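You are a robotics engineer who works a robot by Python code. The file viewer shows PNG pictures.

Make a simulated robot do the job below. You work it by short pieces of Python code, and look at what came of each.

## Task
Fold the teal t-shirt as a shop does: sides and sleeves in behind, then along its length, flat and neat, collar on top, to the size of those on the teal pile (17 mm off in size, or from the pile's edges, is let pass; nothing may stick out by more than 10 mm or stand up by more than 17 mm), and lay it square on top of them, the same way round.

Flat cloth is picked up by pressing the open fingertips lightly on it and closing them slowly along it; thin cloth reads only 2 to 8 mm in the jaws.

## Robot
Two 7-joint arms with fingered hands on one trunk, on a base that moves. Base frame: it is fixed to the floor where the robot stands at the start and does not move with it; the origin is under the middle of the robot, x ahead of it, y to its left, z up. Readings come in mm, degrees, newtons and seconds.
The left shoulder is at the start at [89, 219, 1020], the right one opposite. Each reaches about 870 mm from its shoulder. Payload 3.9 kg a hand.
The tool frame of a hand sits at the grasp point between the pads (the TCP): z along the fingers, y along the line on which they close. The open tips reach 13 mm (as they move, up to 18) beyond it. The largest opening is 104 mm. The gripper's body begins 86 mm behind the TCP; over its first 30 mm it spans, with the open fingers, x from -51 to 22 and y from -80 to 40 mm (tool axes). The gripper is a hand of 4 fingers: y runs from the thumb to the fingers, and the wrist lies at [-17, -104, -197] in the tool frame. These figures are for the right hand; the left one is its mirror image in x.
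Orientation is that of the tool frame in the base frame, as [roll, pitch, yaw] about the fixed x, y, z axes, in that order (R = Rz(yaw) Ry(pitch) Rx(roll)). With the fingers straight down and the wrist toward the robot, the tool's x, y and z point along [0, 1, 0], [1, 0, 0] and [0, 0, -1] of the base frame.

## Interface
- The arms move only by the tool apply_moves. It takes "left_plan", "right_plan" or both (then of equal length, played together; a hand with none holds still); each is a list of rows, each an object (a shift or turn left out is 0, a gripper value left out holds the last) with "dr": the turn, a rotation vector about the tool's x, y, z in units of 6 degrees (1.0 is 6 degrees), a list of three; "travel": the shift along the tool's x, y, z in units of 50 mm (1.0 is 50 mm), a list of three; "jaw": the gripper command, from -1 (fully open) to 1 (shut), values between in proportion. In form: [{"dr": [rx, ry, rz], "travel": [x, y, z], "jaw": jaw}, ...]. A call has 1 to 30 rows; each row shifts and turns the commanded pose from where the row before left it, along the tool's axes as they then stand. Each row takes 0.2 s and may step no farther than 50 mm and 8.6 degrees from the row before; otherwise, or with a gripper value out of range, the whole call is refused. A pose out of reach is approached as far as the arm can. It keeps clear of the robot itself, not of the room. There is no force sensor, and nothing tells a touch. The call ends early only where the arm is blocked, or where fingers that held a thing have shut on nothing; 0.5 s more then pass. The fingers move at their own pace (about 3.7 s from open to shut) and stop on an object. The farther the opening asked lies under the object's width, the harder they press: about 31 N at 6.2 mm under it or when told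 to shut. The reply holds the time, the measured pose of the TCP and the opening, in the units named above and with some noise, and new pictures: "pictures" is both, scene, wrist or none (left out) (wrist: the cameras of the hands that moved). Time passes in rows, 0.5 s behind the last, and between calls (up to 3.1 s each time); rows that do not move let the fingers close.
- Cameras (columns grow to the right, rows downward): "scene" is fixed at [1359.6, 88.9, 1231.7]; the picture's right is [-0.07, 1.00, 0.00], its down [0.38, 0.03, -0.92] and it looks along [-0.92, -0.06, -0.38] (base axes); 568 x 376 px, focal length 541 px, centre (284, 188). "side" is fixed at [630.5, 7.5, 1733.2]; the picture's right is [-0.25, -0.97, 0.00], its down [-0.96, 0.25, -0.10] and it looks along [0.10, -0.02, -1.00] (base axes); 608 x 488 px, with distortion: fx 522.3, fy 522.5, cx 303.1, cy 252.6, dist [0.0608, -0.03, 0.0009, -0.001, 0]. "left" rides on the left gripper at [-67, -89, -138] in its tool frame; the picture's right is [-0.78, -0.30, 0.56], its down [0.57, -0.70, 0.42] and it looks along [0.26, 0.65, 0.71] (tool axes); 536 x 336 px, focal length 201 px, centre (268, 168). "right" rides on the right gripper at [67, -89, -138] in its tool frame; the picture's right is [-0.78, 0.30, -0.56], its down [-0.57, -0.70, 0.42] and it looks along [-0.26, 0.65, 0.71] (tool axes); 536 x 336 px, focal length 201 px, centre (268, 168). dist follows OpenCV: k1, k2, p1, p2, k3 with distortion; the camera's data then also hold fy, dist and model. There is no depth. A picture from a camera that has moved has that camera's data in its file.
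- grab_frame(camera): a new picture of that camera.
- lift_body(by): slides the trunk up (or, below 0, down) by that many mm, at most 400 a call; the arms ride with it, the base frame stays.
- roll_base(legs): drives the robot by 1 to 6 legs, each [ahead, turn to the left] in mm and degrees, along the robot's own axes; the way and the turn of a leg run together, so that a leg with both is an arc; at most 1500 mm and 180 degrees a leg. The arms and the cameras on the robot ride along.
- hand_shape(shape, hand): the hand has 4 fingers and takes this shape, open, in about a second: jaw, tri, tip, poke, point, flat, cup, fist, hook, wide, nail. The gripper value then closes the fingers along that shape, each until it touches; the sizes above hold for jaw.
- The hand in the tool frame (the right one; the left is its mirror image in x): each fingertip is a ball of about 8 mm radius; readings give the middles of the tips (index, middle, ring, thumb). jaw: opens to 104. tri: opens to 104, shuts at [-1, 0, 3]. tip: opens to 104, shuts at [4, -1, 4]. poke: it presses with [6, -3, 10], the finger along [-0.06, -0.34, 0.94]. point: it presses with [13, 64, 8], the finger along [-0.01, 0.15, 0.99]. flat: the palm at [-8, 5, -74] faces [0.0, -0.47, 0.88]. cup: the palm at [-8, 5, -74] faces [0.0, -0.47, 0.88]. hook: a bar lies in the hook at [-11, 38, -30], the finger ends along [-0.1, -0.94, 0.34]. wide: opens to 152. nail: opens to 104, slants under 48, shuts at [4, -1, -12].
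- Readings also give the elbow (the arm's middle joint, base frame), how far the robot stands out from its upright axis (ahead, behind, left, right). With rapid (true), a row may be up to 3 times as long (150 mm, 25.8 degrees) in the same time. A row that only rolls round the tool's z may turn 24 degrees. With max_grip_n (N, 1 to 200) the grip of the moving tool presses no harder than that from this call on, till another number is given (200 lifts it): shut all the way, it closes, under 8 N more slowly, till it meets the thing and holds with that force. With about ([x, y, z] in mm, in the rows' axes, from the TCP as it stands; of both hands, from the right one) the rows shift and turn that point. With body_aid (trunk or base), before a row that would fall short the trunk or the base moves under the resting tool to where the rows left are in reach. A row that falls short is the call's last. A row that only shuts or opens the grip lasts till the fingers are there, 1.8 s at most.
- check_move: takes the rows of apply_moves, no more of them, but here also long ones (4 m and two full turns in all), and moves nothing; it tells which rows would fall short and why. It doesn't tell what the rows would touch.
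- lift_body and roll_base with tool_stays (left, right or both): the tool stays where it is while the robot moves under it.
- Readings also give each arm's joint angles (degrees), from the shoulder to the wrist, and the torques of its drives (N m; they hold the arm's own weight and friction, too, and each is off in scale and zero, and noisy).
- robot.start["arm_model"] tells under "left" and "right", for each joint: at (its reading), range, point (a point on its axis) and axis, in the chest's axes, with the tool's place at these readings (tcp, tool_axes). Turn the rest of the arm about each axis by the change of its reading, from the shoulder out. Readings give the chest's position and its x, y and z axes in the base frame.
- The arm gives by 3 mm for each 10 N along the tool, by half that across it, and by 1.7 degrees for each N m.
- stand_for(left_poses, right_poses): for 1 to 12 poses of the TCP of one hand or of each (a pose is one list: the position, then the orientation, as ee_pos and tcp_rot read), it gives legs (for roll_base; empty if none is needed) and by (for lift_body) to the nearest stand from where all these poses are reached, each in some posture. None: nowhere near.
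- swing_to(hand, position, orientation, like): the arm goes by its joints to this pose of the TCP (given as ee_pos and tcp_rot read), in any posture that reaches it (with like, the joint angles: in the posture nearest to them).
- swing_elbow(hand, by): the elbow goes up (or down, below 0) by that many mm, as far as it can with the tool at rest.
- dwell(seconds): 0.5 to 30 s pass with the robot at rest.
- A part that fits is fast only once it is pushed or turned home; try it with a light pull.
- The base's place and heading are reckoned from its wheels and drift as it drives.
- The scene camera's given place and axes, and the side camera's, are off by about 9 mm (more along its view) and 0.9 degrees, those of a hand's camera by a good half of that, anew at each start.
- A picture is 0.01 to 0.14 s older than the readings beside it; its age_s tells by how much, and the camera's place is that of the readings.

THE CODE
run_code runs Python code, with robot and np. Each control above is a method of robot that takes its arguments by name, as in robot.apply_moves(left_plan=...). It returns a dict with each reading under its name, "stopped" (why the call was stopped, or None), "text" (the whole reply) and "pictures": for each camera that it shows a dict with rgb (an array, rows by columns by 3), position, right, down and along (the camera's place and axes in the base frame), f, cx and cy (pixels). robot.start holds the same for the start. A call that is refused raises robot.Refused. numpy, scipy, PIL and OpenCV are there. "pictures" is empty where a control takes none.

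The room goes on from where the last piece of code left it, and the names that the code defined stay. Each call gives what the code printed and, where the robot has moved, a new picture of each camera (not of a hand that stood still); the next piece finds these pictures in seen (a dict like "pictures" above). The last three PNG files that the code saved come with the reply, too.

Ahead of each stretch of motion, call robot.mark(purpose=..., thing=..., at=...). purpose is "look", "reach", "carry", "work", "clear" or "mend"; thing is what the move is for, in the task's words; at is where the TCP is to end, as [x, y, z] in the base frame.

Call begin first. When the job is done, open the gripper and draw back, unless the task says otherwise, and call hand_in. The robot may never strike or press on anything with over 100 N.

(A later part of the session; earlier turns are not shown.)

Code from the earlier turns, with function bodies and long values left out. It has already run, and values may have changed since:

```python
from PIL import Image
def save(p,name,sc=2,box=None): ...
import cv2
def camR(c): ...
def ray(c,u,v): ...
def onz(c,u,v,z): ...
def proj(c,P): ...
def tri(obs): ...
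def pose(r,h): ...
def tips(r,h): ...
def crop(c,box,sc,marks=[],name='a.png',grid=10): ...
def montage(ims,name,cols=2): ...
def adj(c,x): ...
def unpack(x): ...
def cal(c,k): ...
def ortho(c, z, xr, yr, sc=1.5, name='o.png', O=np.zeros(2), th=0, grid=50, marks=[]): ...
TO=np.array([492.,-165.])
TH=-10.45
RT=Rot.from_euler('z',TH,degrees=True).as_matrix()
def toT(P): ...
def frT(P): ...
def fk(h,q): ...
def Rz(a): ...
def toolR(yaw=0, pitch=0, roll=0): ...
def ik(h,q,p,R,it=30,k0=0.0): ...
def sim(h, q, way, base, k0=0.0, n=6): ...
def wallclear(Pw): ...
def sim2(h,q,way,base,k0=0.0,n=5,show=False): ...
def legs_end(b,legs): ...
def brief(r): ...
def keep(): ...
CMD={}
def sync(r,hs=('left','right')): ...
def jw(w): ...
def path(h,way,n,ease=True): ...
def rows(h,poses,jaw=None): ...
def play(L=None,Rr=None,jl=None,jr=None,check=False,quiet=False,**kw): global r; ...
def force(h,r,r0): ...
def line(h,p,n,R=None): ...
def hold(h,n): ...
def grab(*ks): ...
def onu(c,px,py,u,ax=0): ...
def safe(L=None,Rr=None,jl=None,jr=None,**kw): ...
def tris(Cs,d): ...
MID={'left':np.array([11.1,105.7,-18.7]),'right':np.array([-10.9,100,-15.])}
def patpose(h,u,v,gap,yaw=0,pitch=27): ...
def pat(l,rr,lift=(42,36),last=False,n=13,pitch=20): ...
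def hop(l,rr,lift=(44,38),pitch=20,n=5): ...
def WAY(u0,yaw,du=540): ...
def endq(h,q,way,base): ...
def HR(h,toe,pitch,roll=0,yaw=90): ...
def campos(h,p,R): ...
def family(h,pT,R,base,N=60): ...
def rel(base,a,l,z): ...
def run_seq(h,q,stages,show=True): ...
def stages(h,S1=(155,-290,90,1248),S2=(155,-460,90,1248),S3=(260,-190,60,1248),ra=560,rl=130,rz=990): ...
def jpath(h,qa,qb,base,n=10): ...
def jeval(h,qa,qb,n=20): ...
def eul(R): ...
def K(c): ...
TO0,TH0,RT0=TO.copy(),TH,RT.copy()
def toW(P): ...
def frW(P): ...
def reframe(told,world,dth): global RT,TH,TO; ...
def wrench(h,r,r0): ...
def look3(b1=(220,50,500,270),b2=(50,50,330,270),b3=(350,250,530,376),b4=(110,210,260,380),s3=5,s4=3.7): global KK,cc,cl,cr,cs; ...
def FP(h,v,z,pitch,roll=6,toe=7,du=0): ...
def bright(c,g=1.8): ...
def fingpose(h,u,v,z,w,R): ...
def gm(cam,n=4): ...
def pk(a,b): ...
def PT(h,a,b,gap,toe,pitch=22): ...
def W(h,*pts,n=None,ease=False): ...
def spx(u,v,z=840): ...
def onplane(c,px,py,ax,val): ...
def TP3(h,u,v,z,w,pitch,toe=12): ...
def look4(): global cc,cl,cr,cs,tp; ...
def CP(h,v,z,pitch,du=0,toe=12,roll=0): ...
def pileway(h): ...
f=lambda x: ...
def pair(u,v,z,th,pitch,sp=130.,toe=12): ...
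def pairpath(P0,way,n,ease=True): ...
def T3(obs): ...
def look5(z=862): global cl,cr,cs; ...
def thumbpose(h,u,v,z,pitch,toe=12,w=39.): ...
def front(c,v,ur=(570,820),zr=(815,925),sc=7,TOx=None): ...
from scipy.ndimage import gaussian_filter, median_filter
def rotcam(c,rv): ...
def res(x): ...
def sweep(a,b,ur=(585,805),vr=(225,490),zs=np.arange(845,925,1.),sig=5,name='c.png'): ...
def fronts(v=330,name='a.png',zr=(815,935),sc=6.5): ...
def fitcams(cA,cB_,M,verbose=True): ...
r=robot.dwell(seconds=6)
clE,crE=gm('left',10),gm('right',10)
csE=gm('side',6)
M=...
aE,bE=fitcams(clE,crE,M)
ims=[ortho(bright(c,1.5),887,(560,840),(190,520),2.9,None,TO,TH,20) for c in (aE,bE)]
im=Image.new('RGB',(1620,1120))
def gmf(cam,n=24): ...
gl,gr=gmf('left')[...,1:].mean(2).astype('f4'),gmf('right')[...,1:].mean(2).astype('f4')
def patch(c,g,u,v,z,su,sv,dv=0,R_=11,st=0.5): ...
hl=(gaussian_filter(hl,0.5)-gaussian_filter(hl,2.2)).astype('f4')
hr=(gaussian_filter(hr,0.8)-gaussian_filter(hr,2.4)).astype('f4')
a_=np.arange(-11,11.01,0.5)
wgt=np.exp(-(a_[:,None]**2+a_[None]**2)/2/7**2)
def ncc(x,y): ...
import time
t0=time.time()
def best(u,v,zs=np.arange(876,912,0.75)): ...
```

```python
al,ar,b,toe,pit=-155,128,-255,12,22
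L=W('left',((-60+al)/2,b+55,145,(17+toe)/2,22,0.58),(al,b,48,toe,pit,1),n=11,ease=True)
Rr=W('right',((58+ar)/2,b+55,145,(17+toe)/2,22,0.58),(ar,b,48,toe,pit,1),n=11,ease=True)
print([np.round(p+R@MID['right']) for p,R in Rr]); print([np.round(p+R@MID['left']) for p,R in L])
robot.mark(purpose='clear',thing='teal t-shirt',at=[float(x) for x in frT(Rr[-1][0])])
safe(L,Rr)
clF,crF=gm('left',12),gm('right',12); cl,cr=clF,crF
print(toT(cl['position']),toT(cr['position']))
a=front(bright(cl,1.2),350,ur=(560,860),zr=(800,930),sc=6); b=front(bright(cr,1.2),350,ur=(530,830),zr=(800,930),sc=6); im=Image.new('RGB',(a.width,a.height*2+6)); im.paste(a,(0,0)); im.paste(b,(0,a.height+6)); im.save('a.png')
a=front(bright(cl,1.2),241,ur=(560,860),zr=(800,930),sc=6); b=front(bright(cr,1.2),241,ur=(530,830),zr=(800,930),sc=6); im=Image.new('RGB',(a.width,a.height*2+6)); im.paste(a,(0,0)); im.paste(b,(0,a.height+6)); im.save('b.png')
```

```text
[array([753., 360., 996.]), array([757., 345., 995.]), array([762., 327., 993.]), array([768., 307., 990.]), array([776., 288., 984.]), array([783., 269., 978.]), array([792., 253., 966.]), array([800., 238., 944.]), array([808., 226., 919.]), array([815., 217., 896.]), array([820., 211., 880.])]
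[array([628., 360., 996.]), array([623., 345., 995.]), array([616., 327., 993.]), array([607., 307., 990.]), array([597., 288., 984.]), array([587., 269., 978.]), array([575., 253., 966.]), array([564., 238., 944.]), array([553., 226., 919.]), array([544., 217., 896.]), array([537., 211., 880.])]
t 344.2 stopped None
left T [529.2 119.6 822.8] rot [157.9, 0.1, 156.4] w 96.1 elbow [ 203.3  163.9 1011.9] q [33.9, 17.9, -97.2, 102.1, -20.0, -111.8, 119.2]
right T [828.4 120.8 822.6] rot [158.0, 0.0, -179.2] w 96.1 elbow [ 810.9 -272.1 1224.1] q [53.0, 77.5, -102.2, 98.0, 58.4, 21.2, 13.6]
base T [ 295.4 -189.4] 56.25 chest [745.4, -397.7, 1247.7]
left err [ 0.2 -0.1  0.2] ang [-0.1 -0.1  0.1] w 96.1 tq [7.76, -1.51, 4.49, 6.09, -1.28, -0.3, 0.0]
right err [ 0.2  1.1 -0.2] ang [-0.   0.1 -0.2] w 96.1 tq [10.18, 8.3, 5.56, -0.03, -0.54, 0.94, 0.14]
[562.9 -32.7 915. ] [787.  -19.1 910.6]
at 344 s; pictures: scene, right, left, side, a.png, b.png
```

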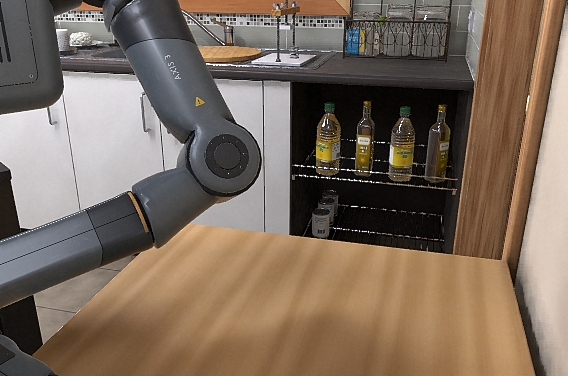

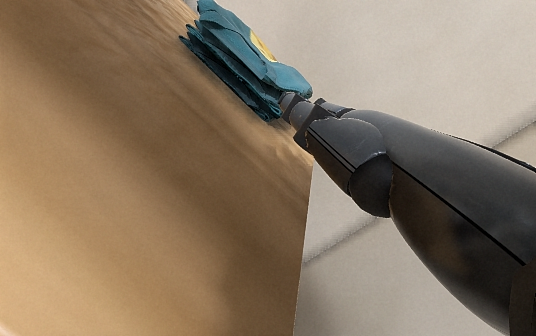

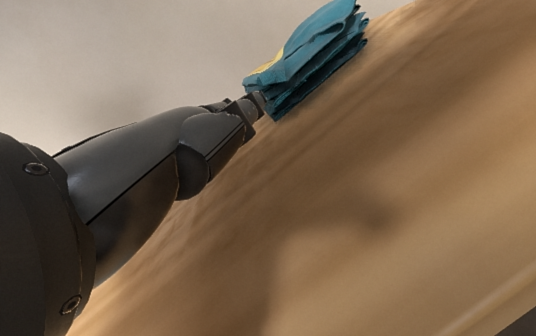

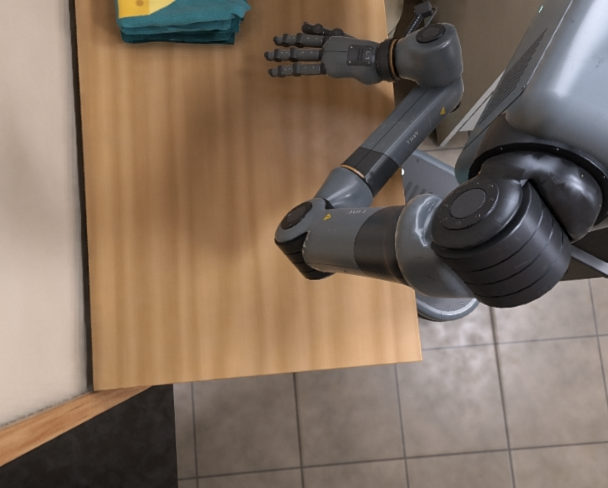

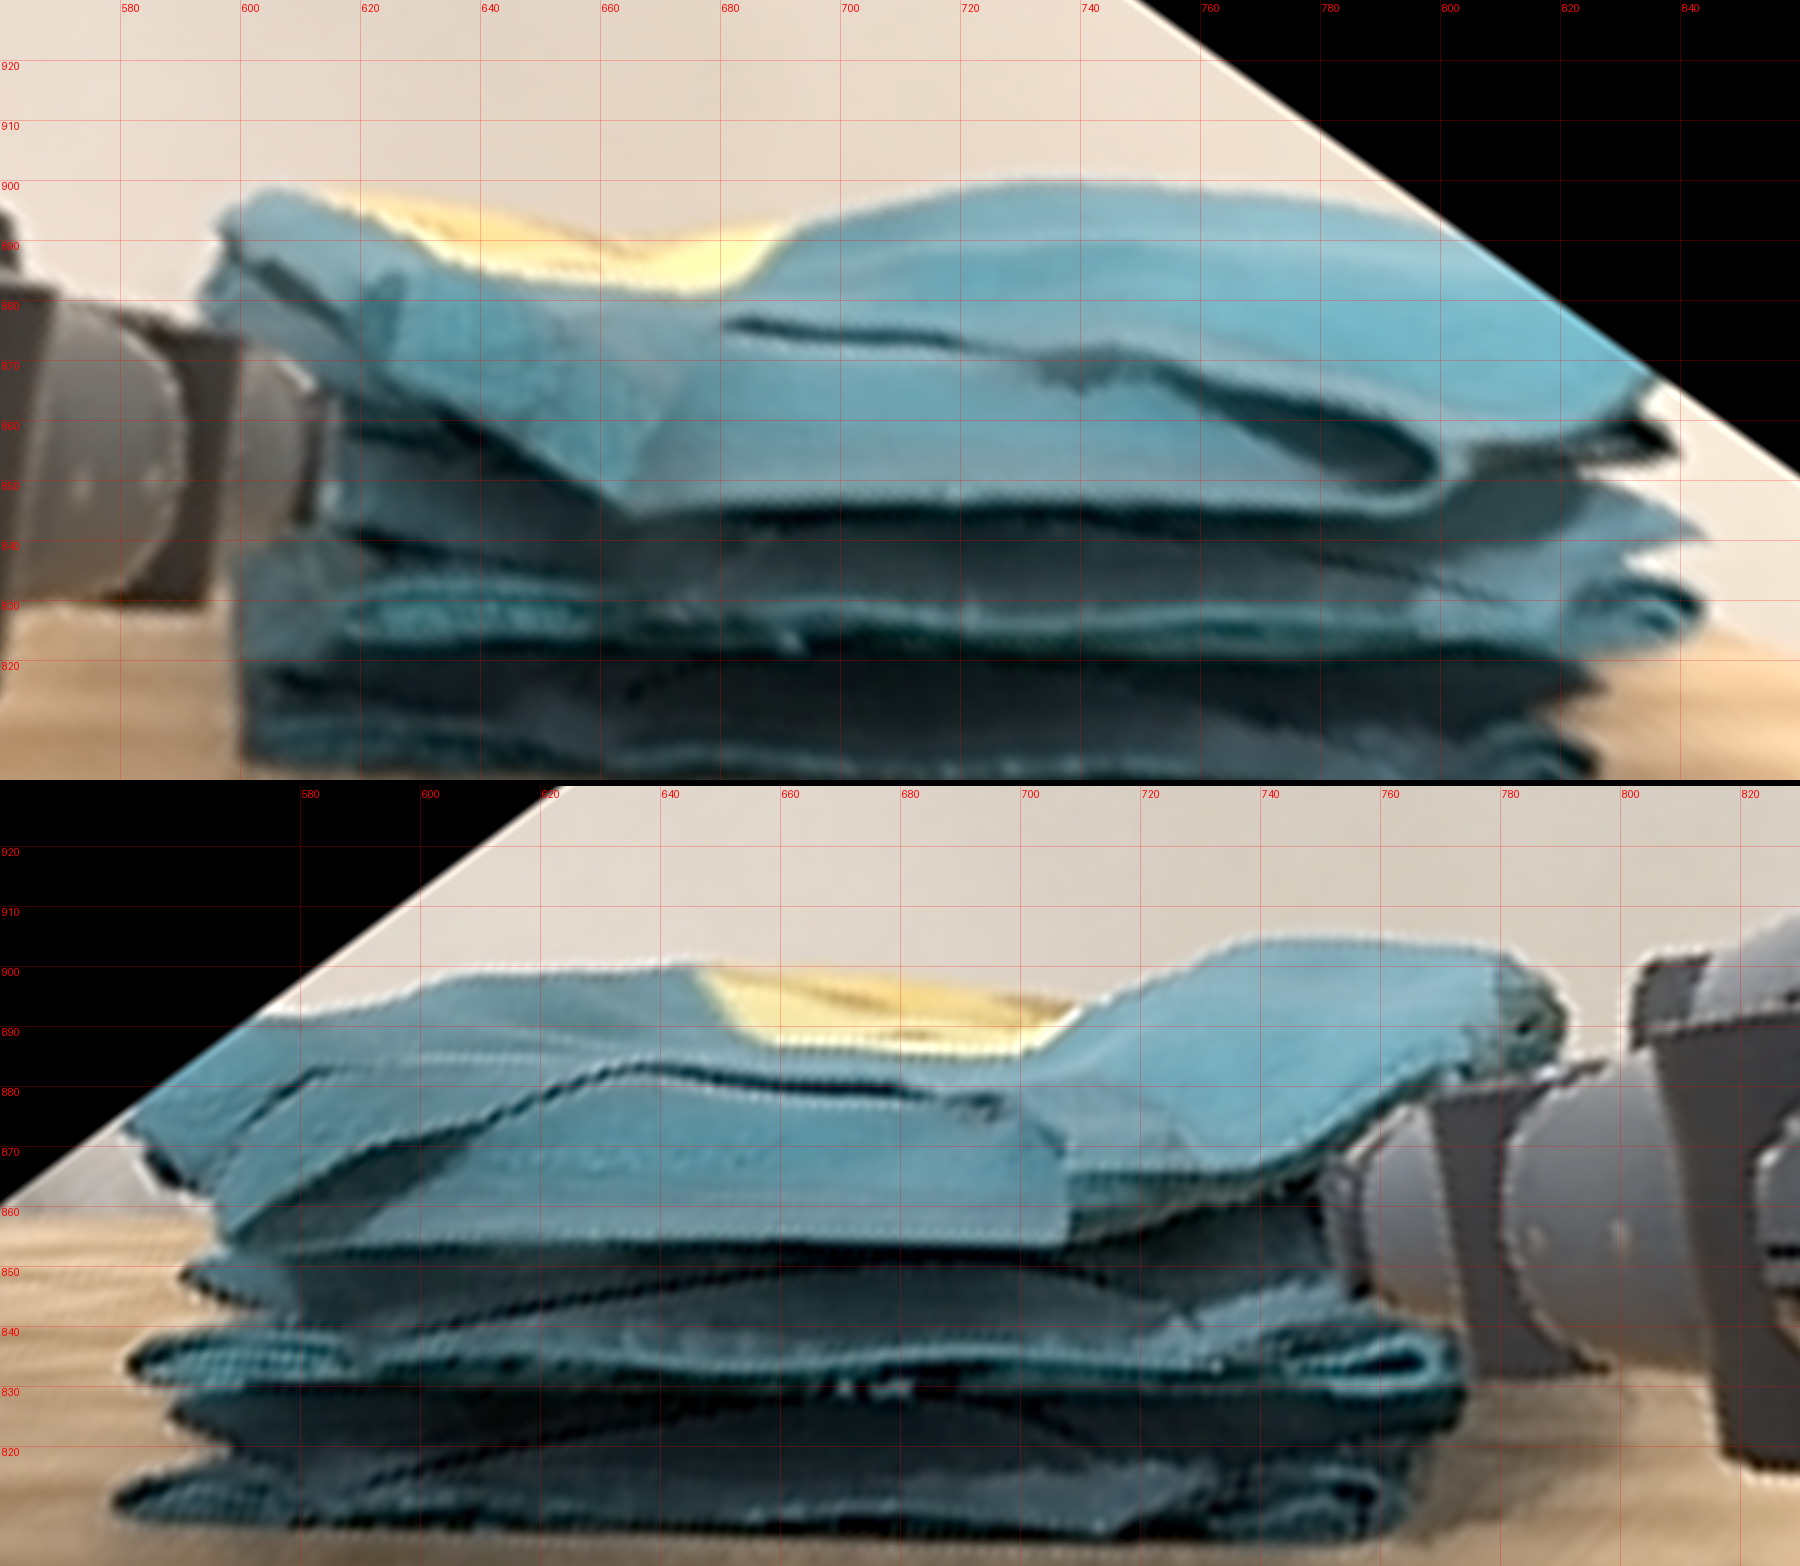

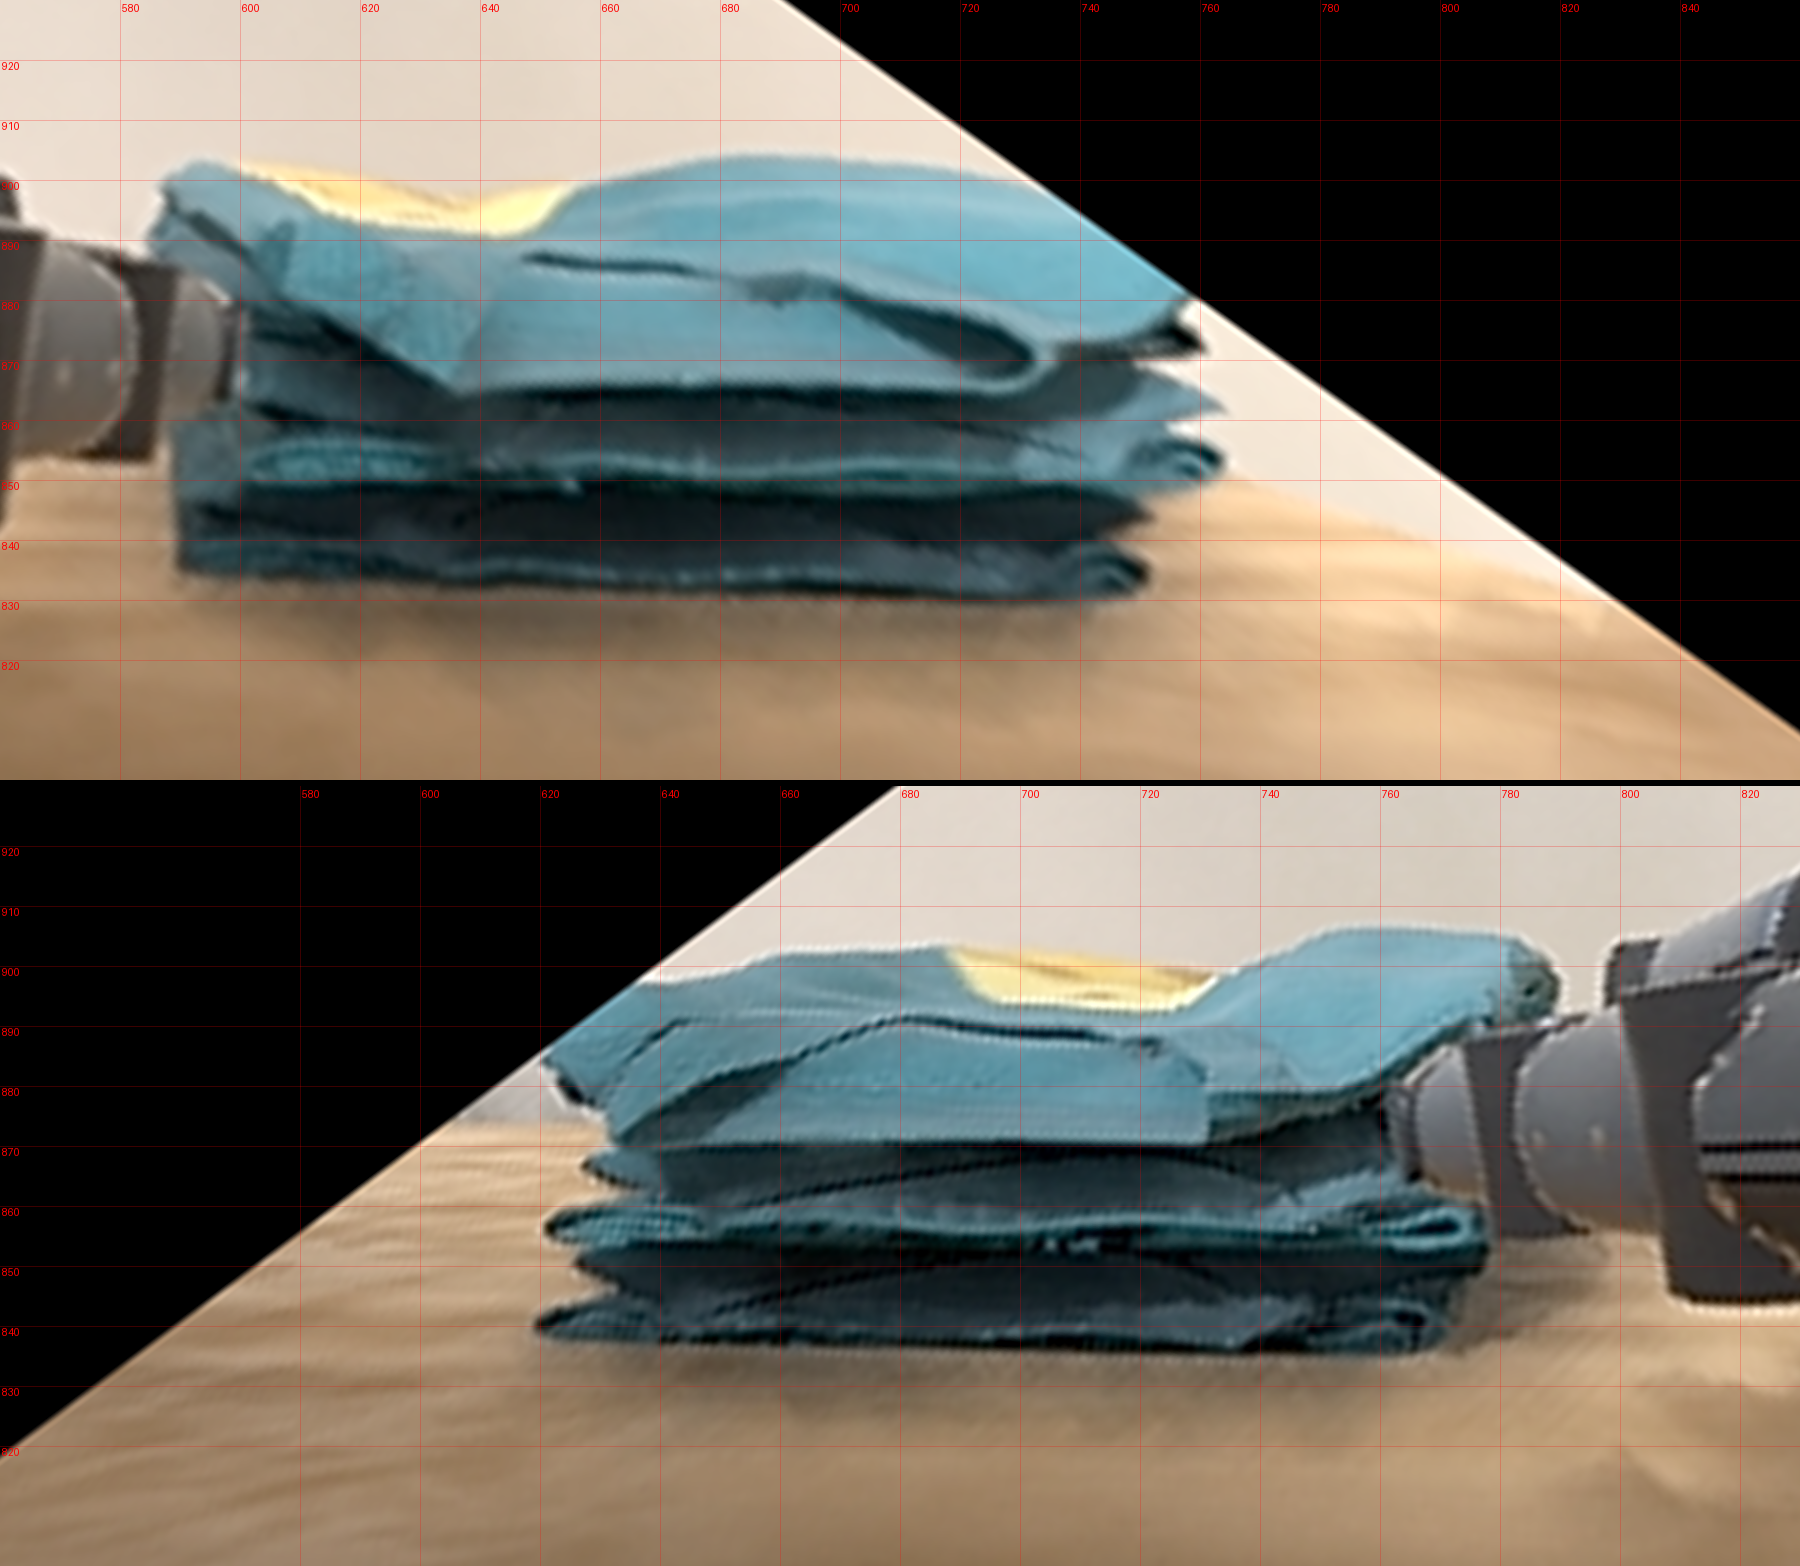

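```python
L=path('left',[(np.array([495.,140,925]),CMD['left'][1])],6); Rr=path('right',[(np.array([838.,112,930]),CMD['right'][1])],6)
robot.mark(purpose='clear',thing='teal t-shirt',at=[float(x) for x in frT(Rr[-1][0])])
safe(L,Rr,-1,-1)
print(toT(tips(r,'left')),toT(tips(r,'right')))
cl,cr=gm('left',6),gm('right',6)
im=Image.new('RGB',(1960,900)); im.paste(crop(bright(cl,1.5),(230,0,490,230),3.75,[],None,20),(0,0)); im.paste(crop(bright(cr,1.5),(70,0,330,230),3.75,[],None,20),(980,0)); im.save('a.png')
```

```text
t 345.7 stopped None
left T [494.1 140.3 924.8] rot [158.3, 0.0, 156.3] w 96.1 elbow [147.7 140.6 993. ] q [21.8, 23.1, -81.9, 120.6, -35.2, -115.0, 95.2]
right T [838.  111.7 930.4] rot [158.0, 0.1, -179.1] w 96.1 elbow [ 802.3 -309.6 1294.9] q [68.6, 91.9, -110.8, 109.5, 43.8, 19.4, 32.2]
base T [ 295.4 -189.4] 56.150000000000006 chest [745.1, -397.9, 1247.3]
left err [-0.9  0.3 -0.2] ang [ 0.3 -0.1  0.2] w 96.1 tq [6.52, -1.96, 3.25, 6.31, -1.42, 0.01, 0.04]
right err [-0.  -0.3  0.4] ang [-0.   0.  -0.4] w 96.1 tq [9.66, 5.73, 5.68, -1.02, -0.55, 1.0, 0.22]
[[527.8 214.2 982.4]
 [502.2 232.1 981.8]
 [473.2 228.4 981.9]
 [541.2 166.  989.6]] [[804.8 185.5 987.8]
 [828.5 202.9 987.3]
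 [858.5 199.3 988.8]
 [790.3 136.1 994.9]]
at 346 s; pictures: scene, right, left, side, a.png
```

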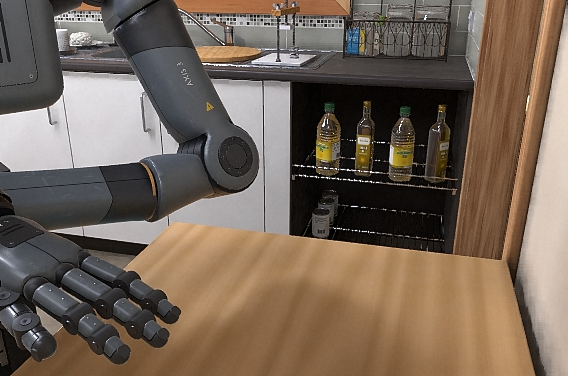

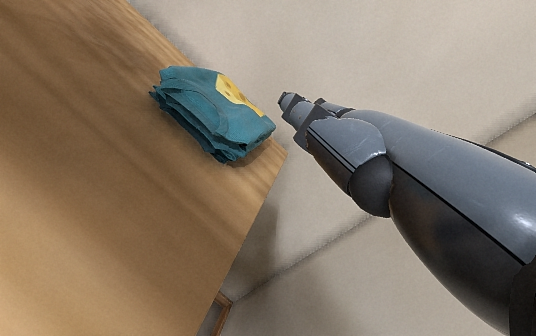

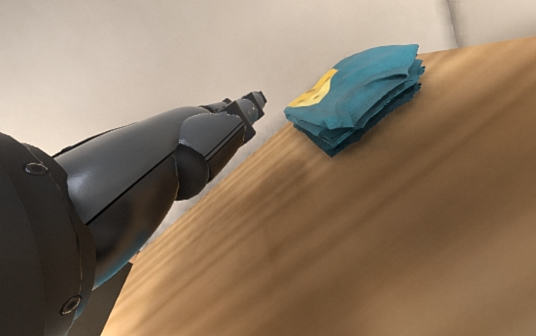

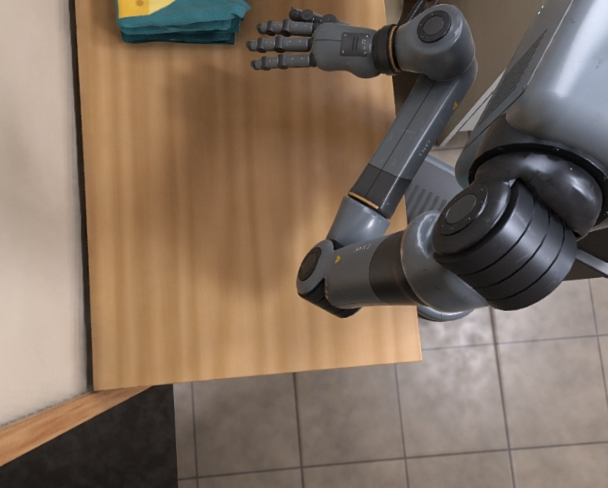

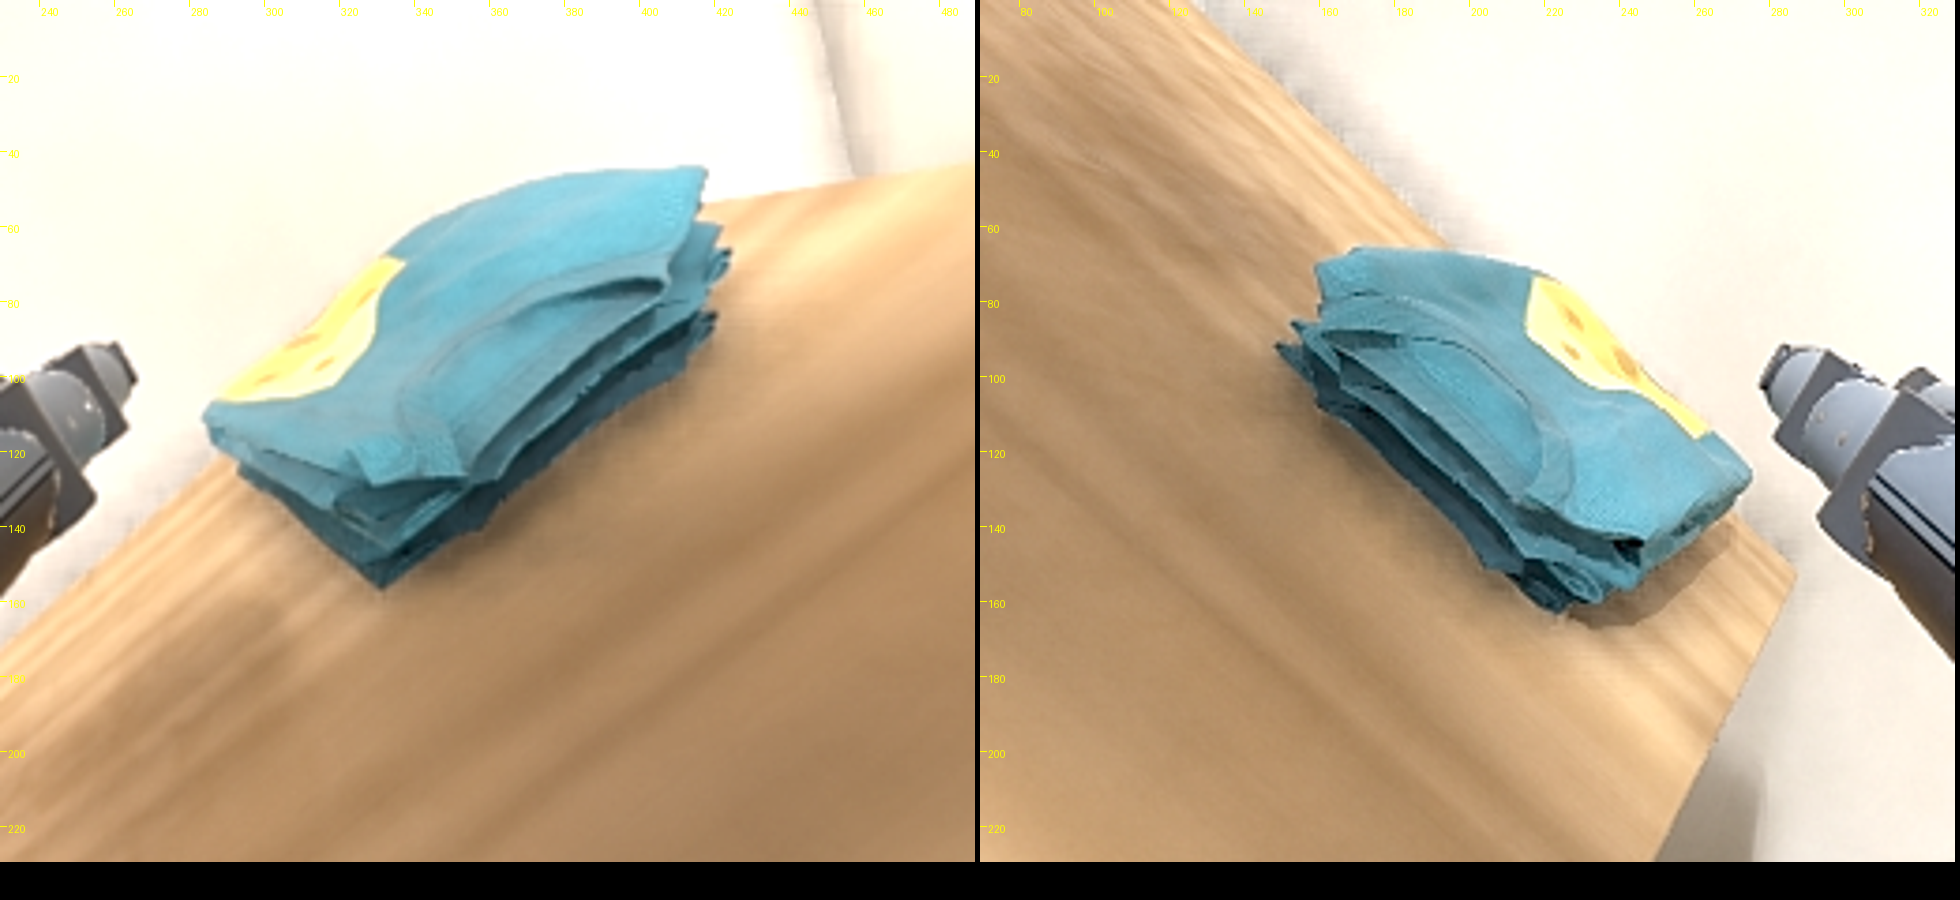

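Request:
hand_in()

```text
Handed in.
```

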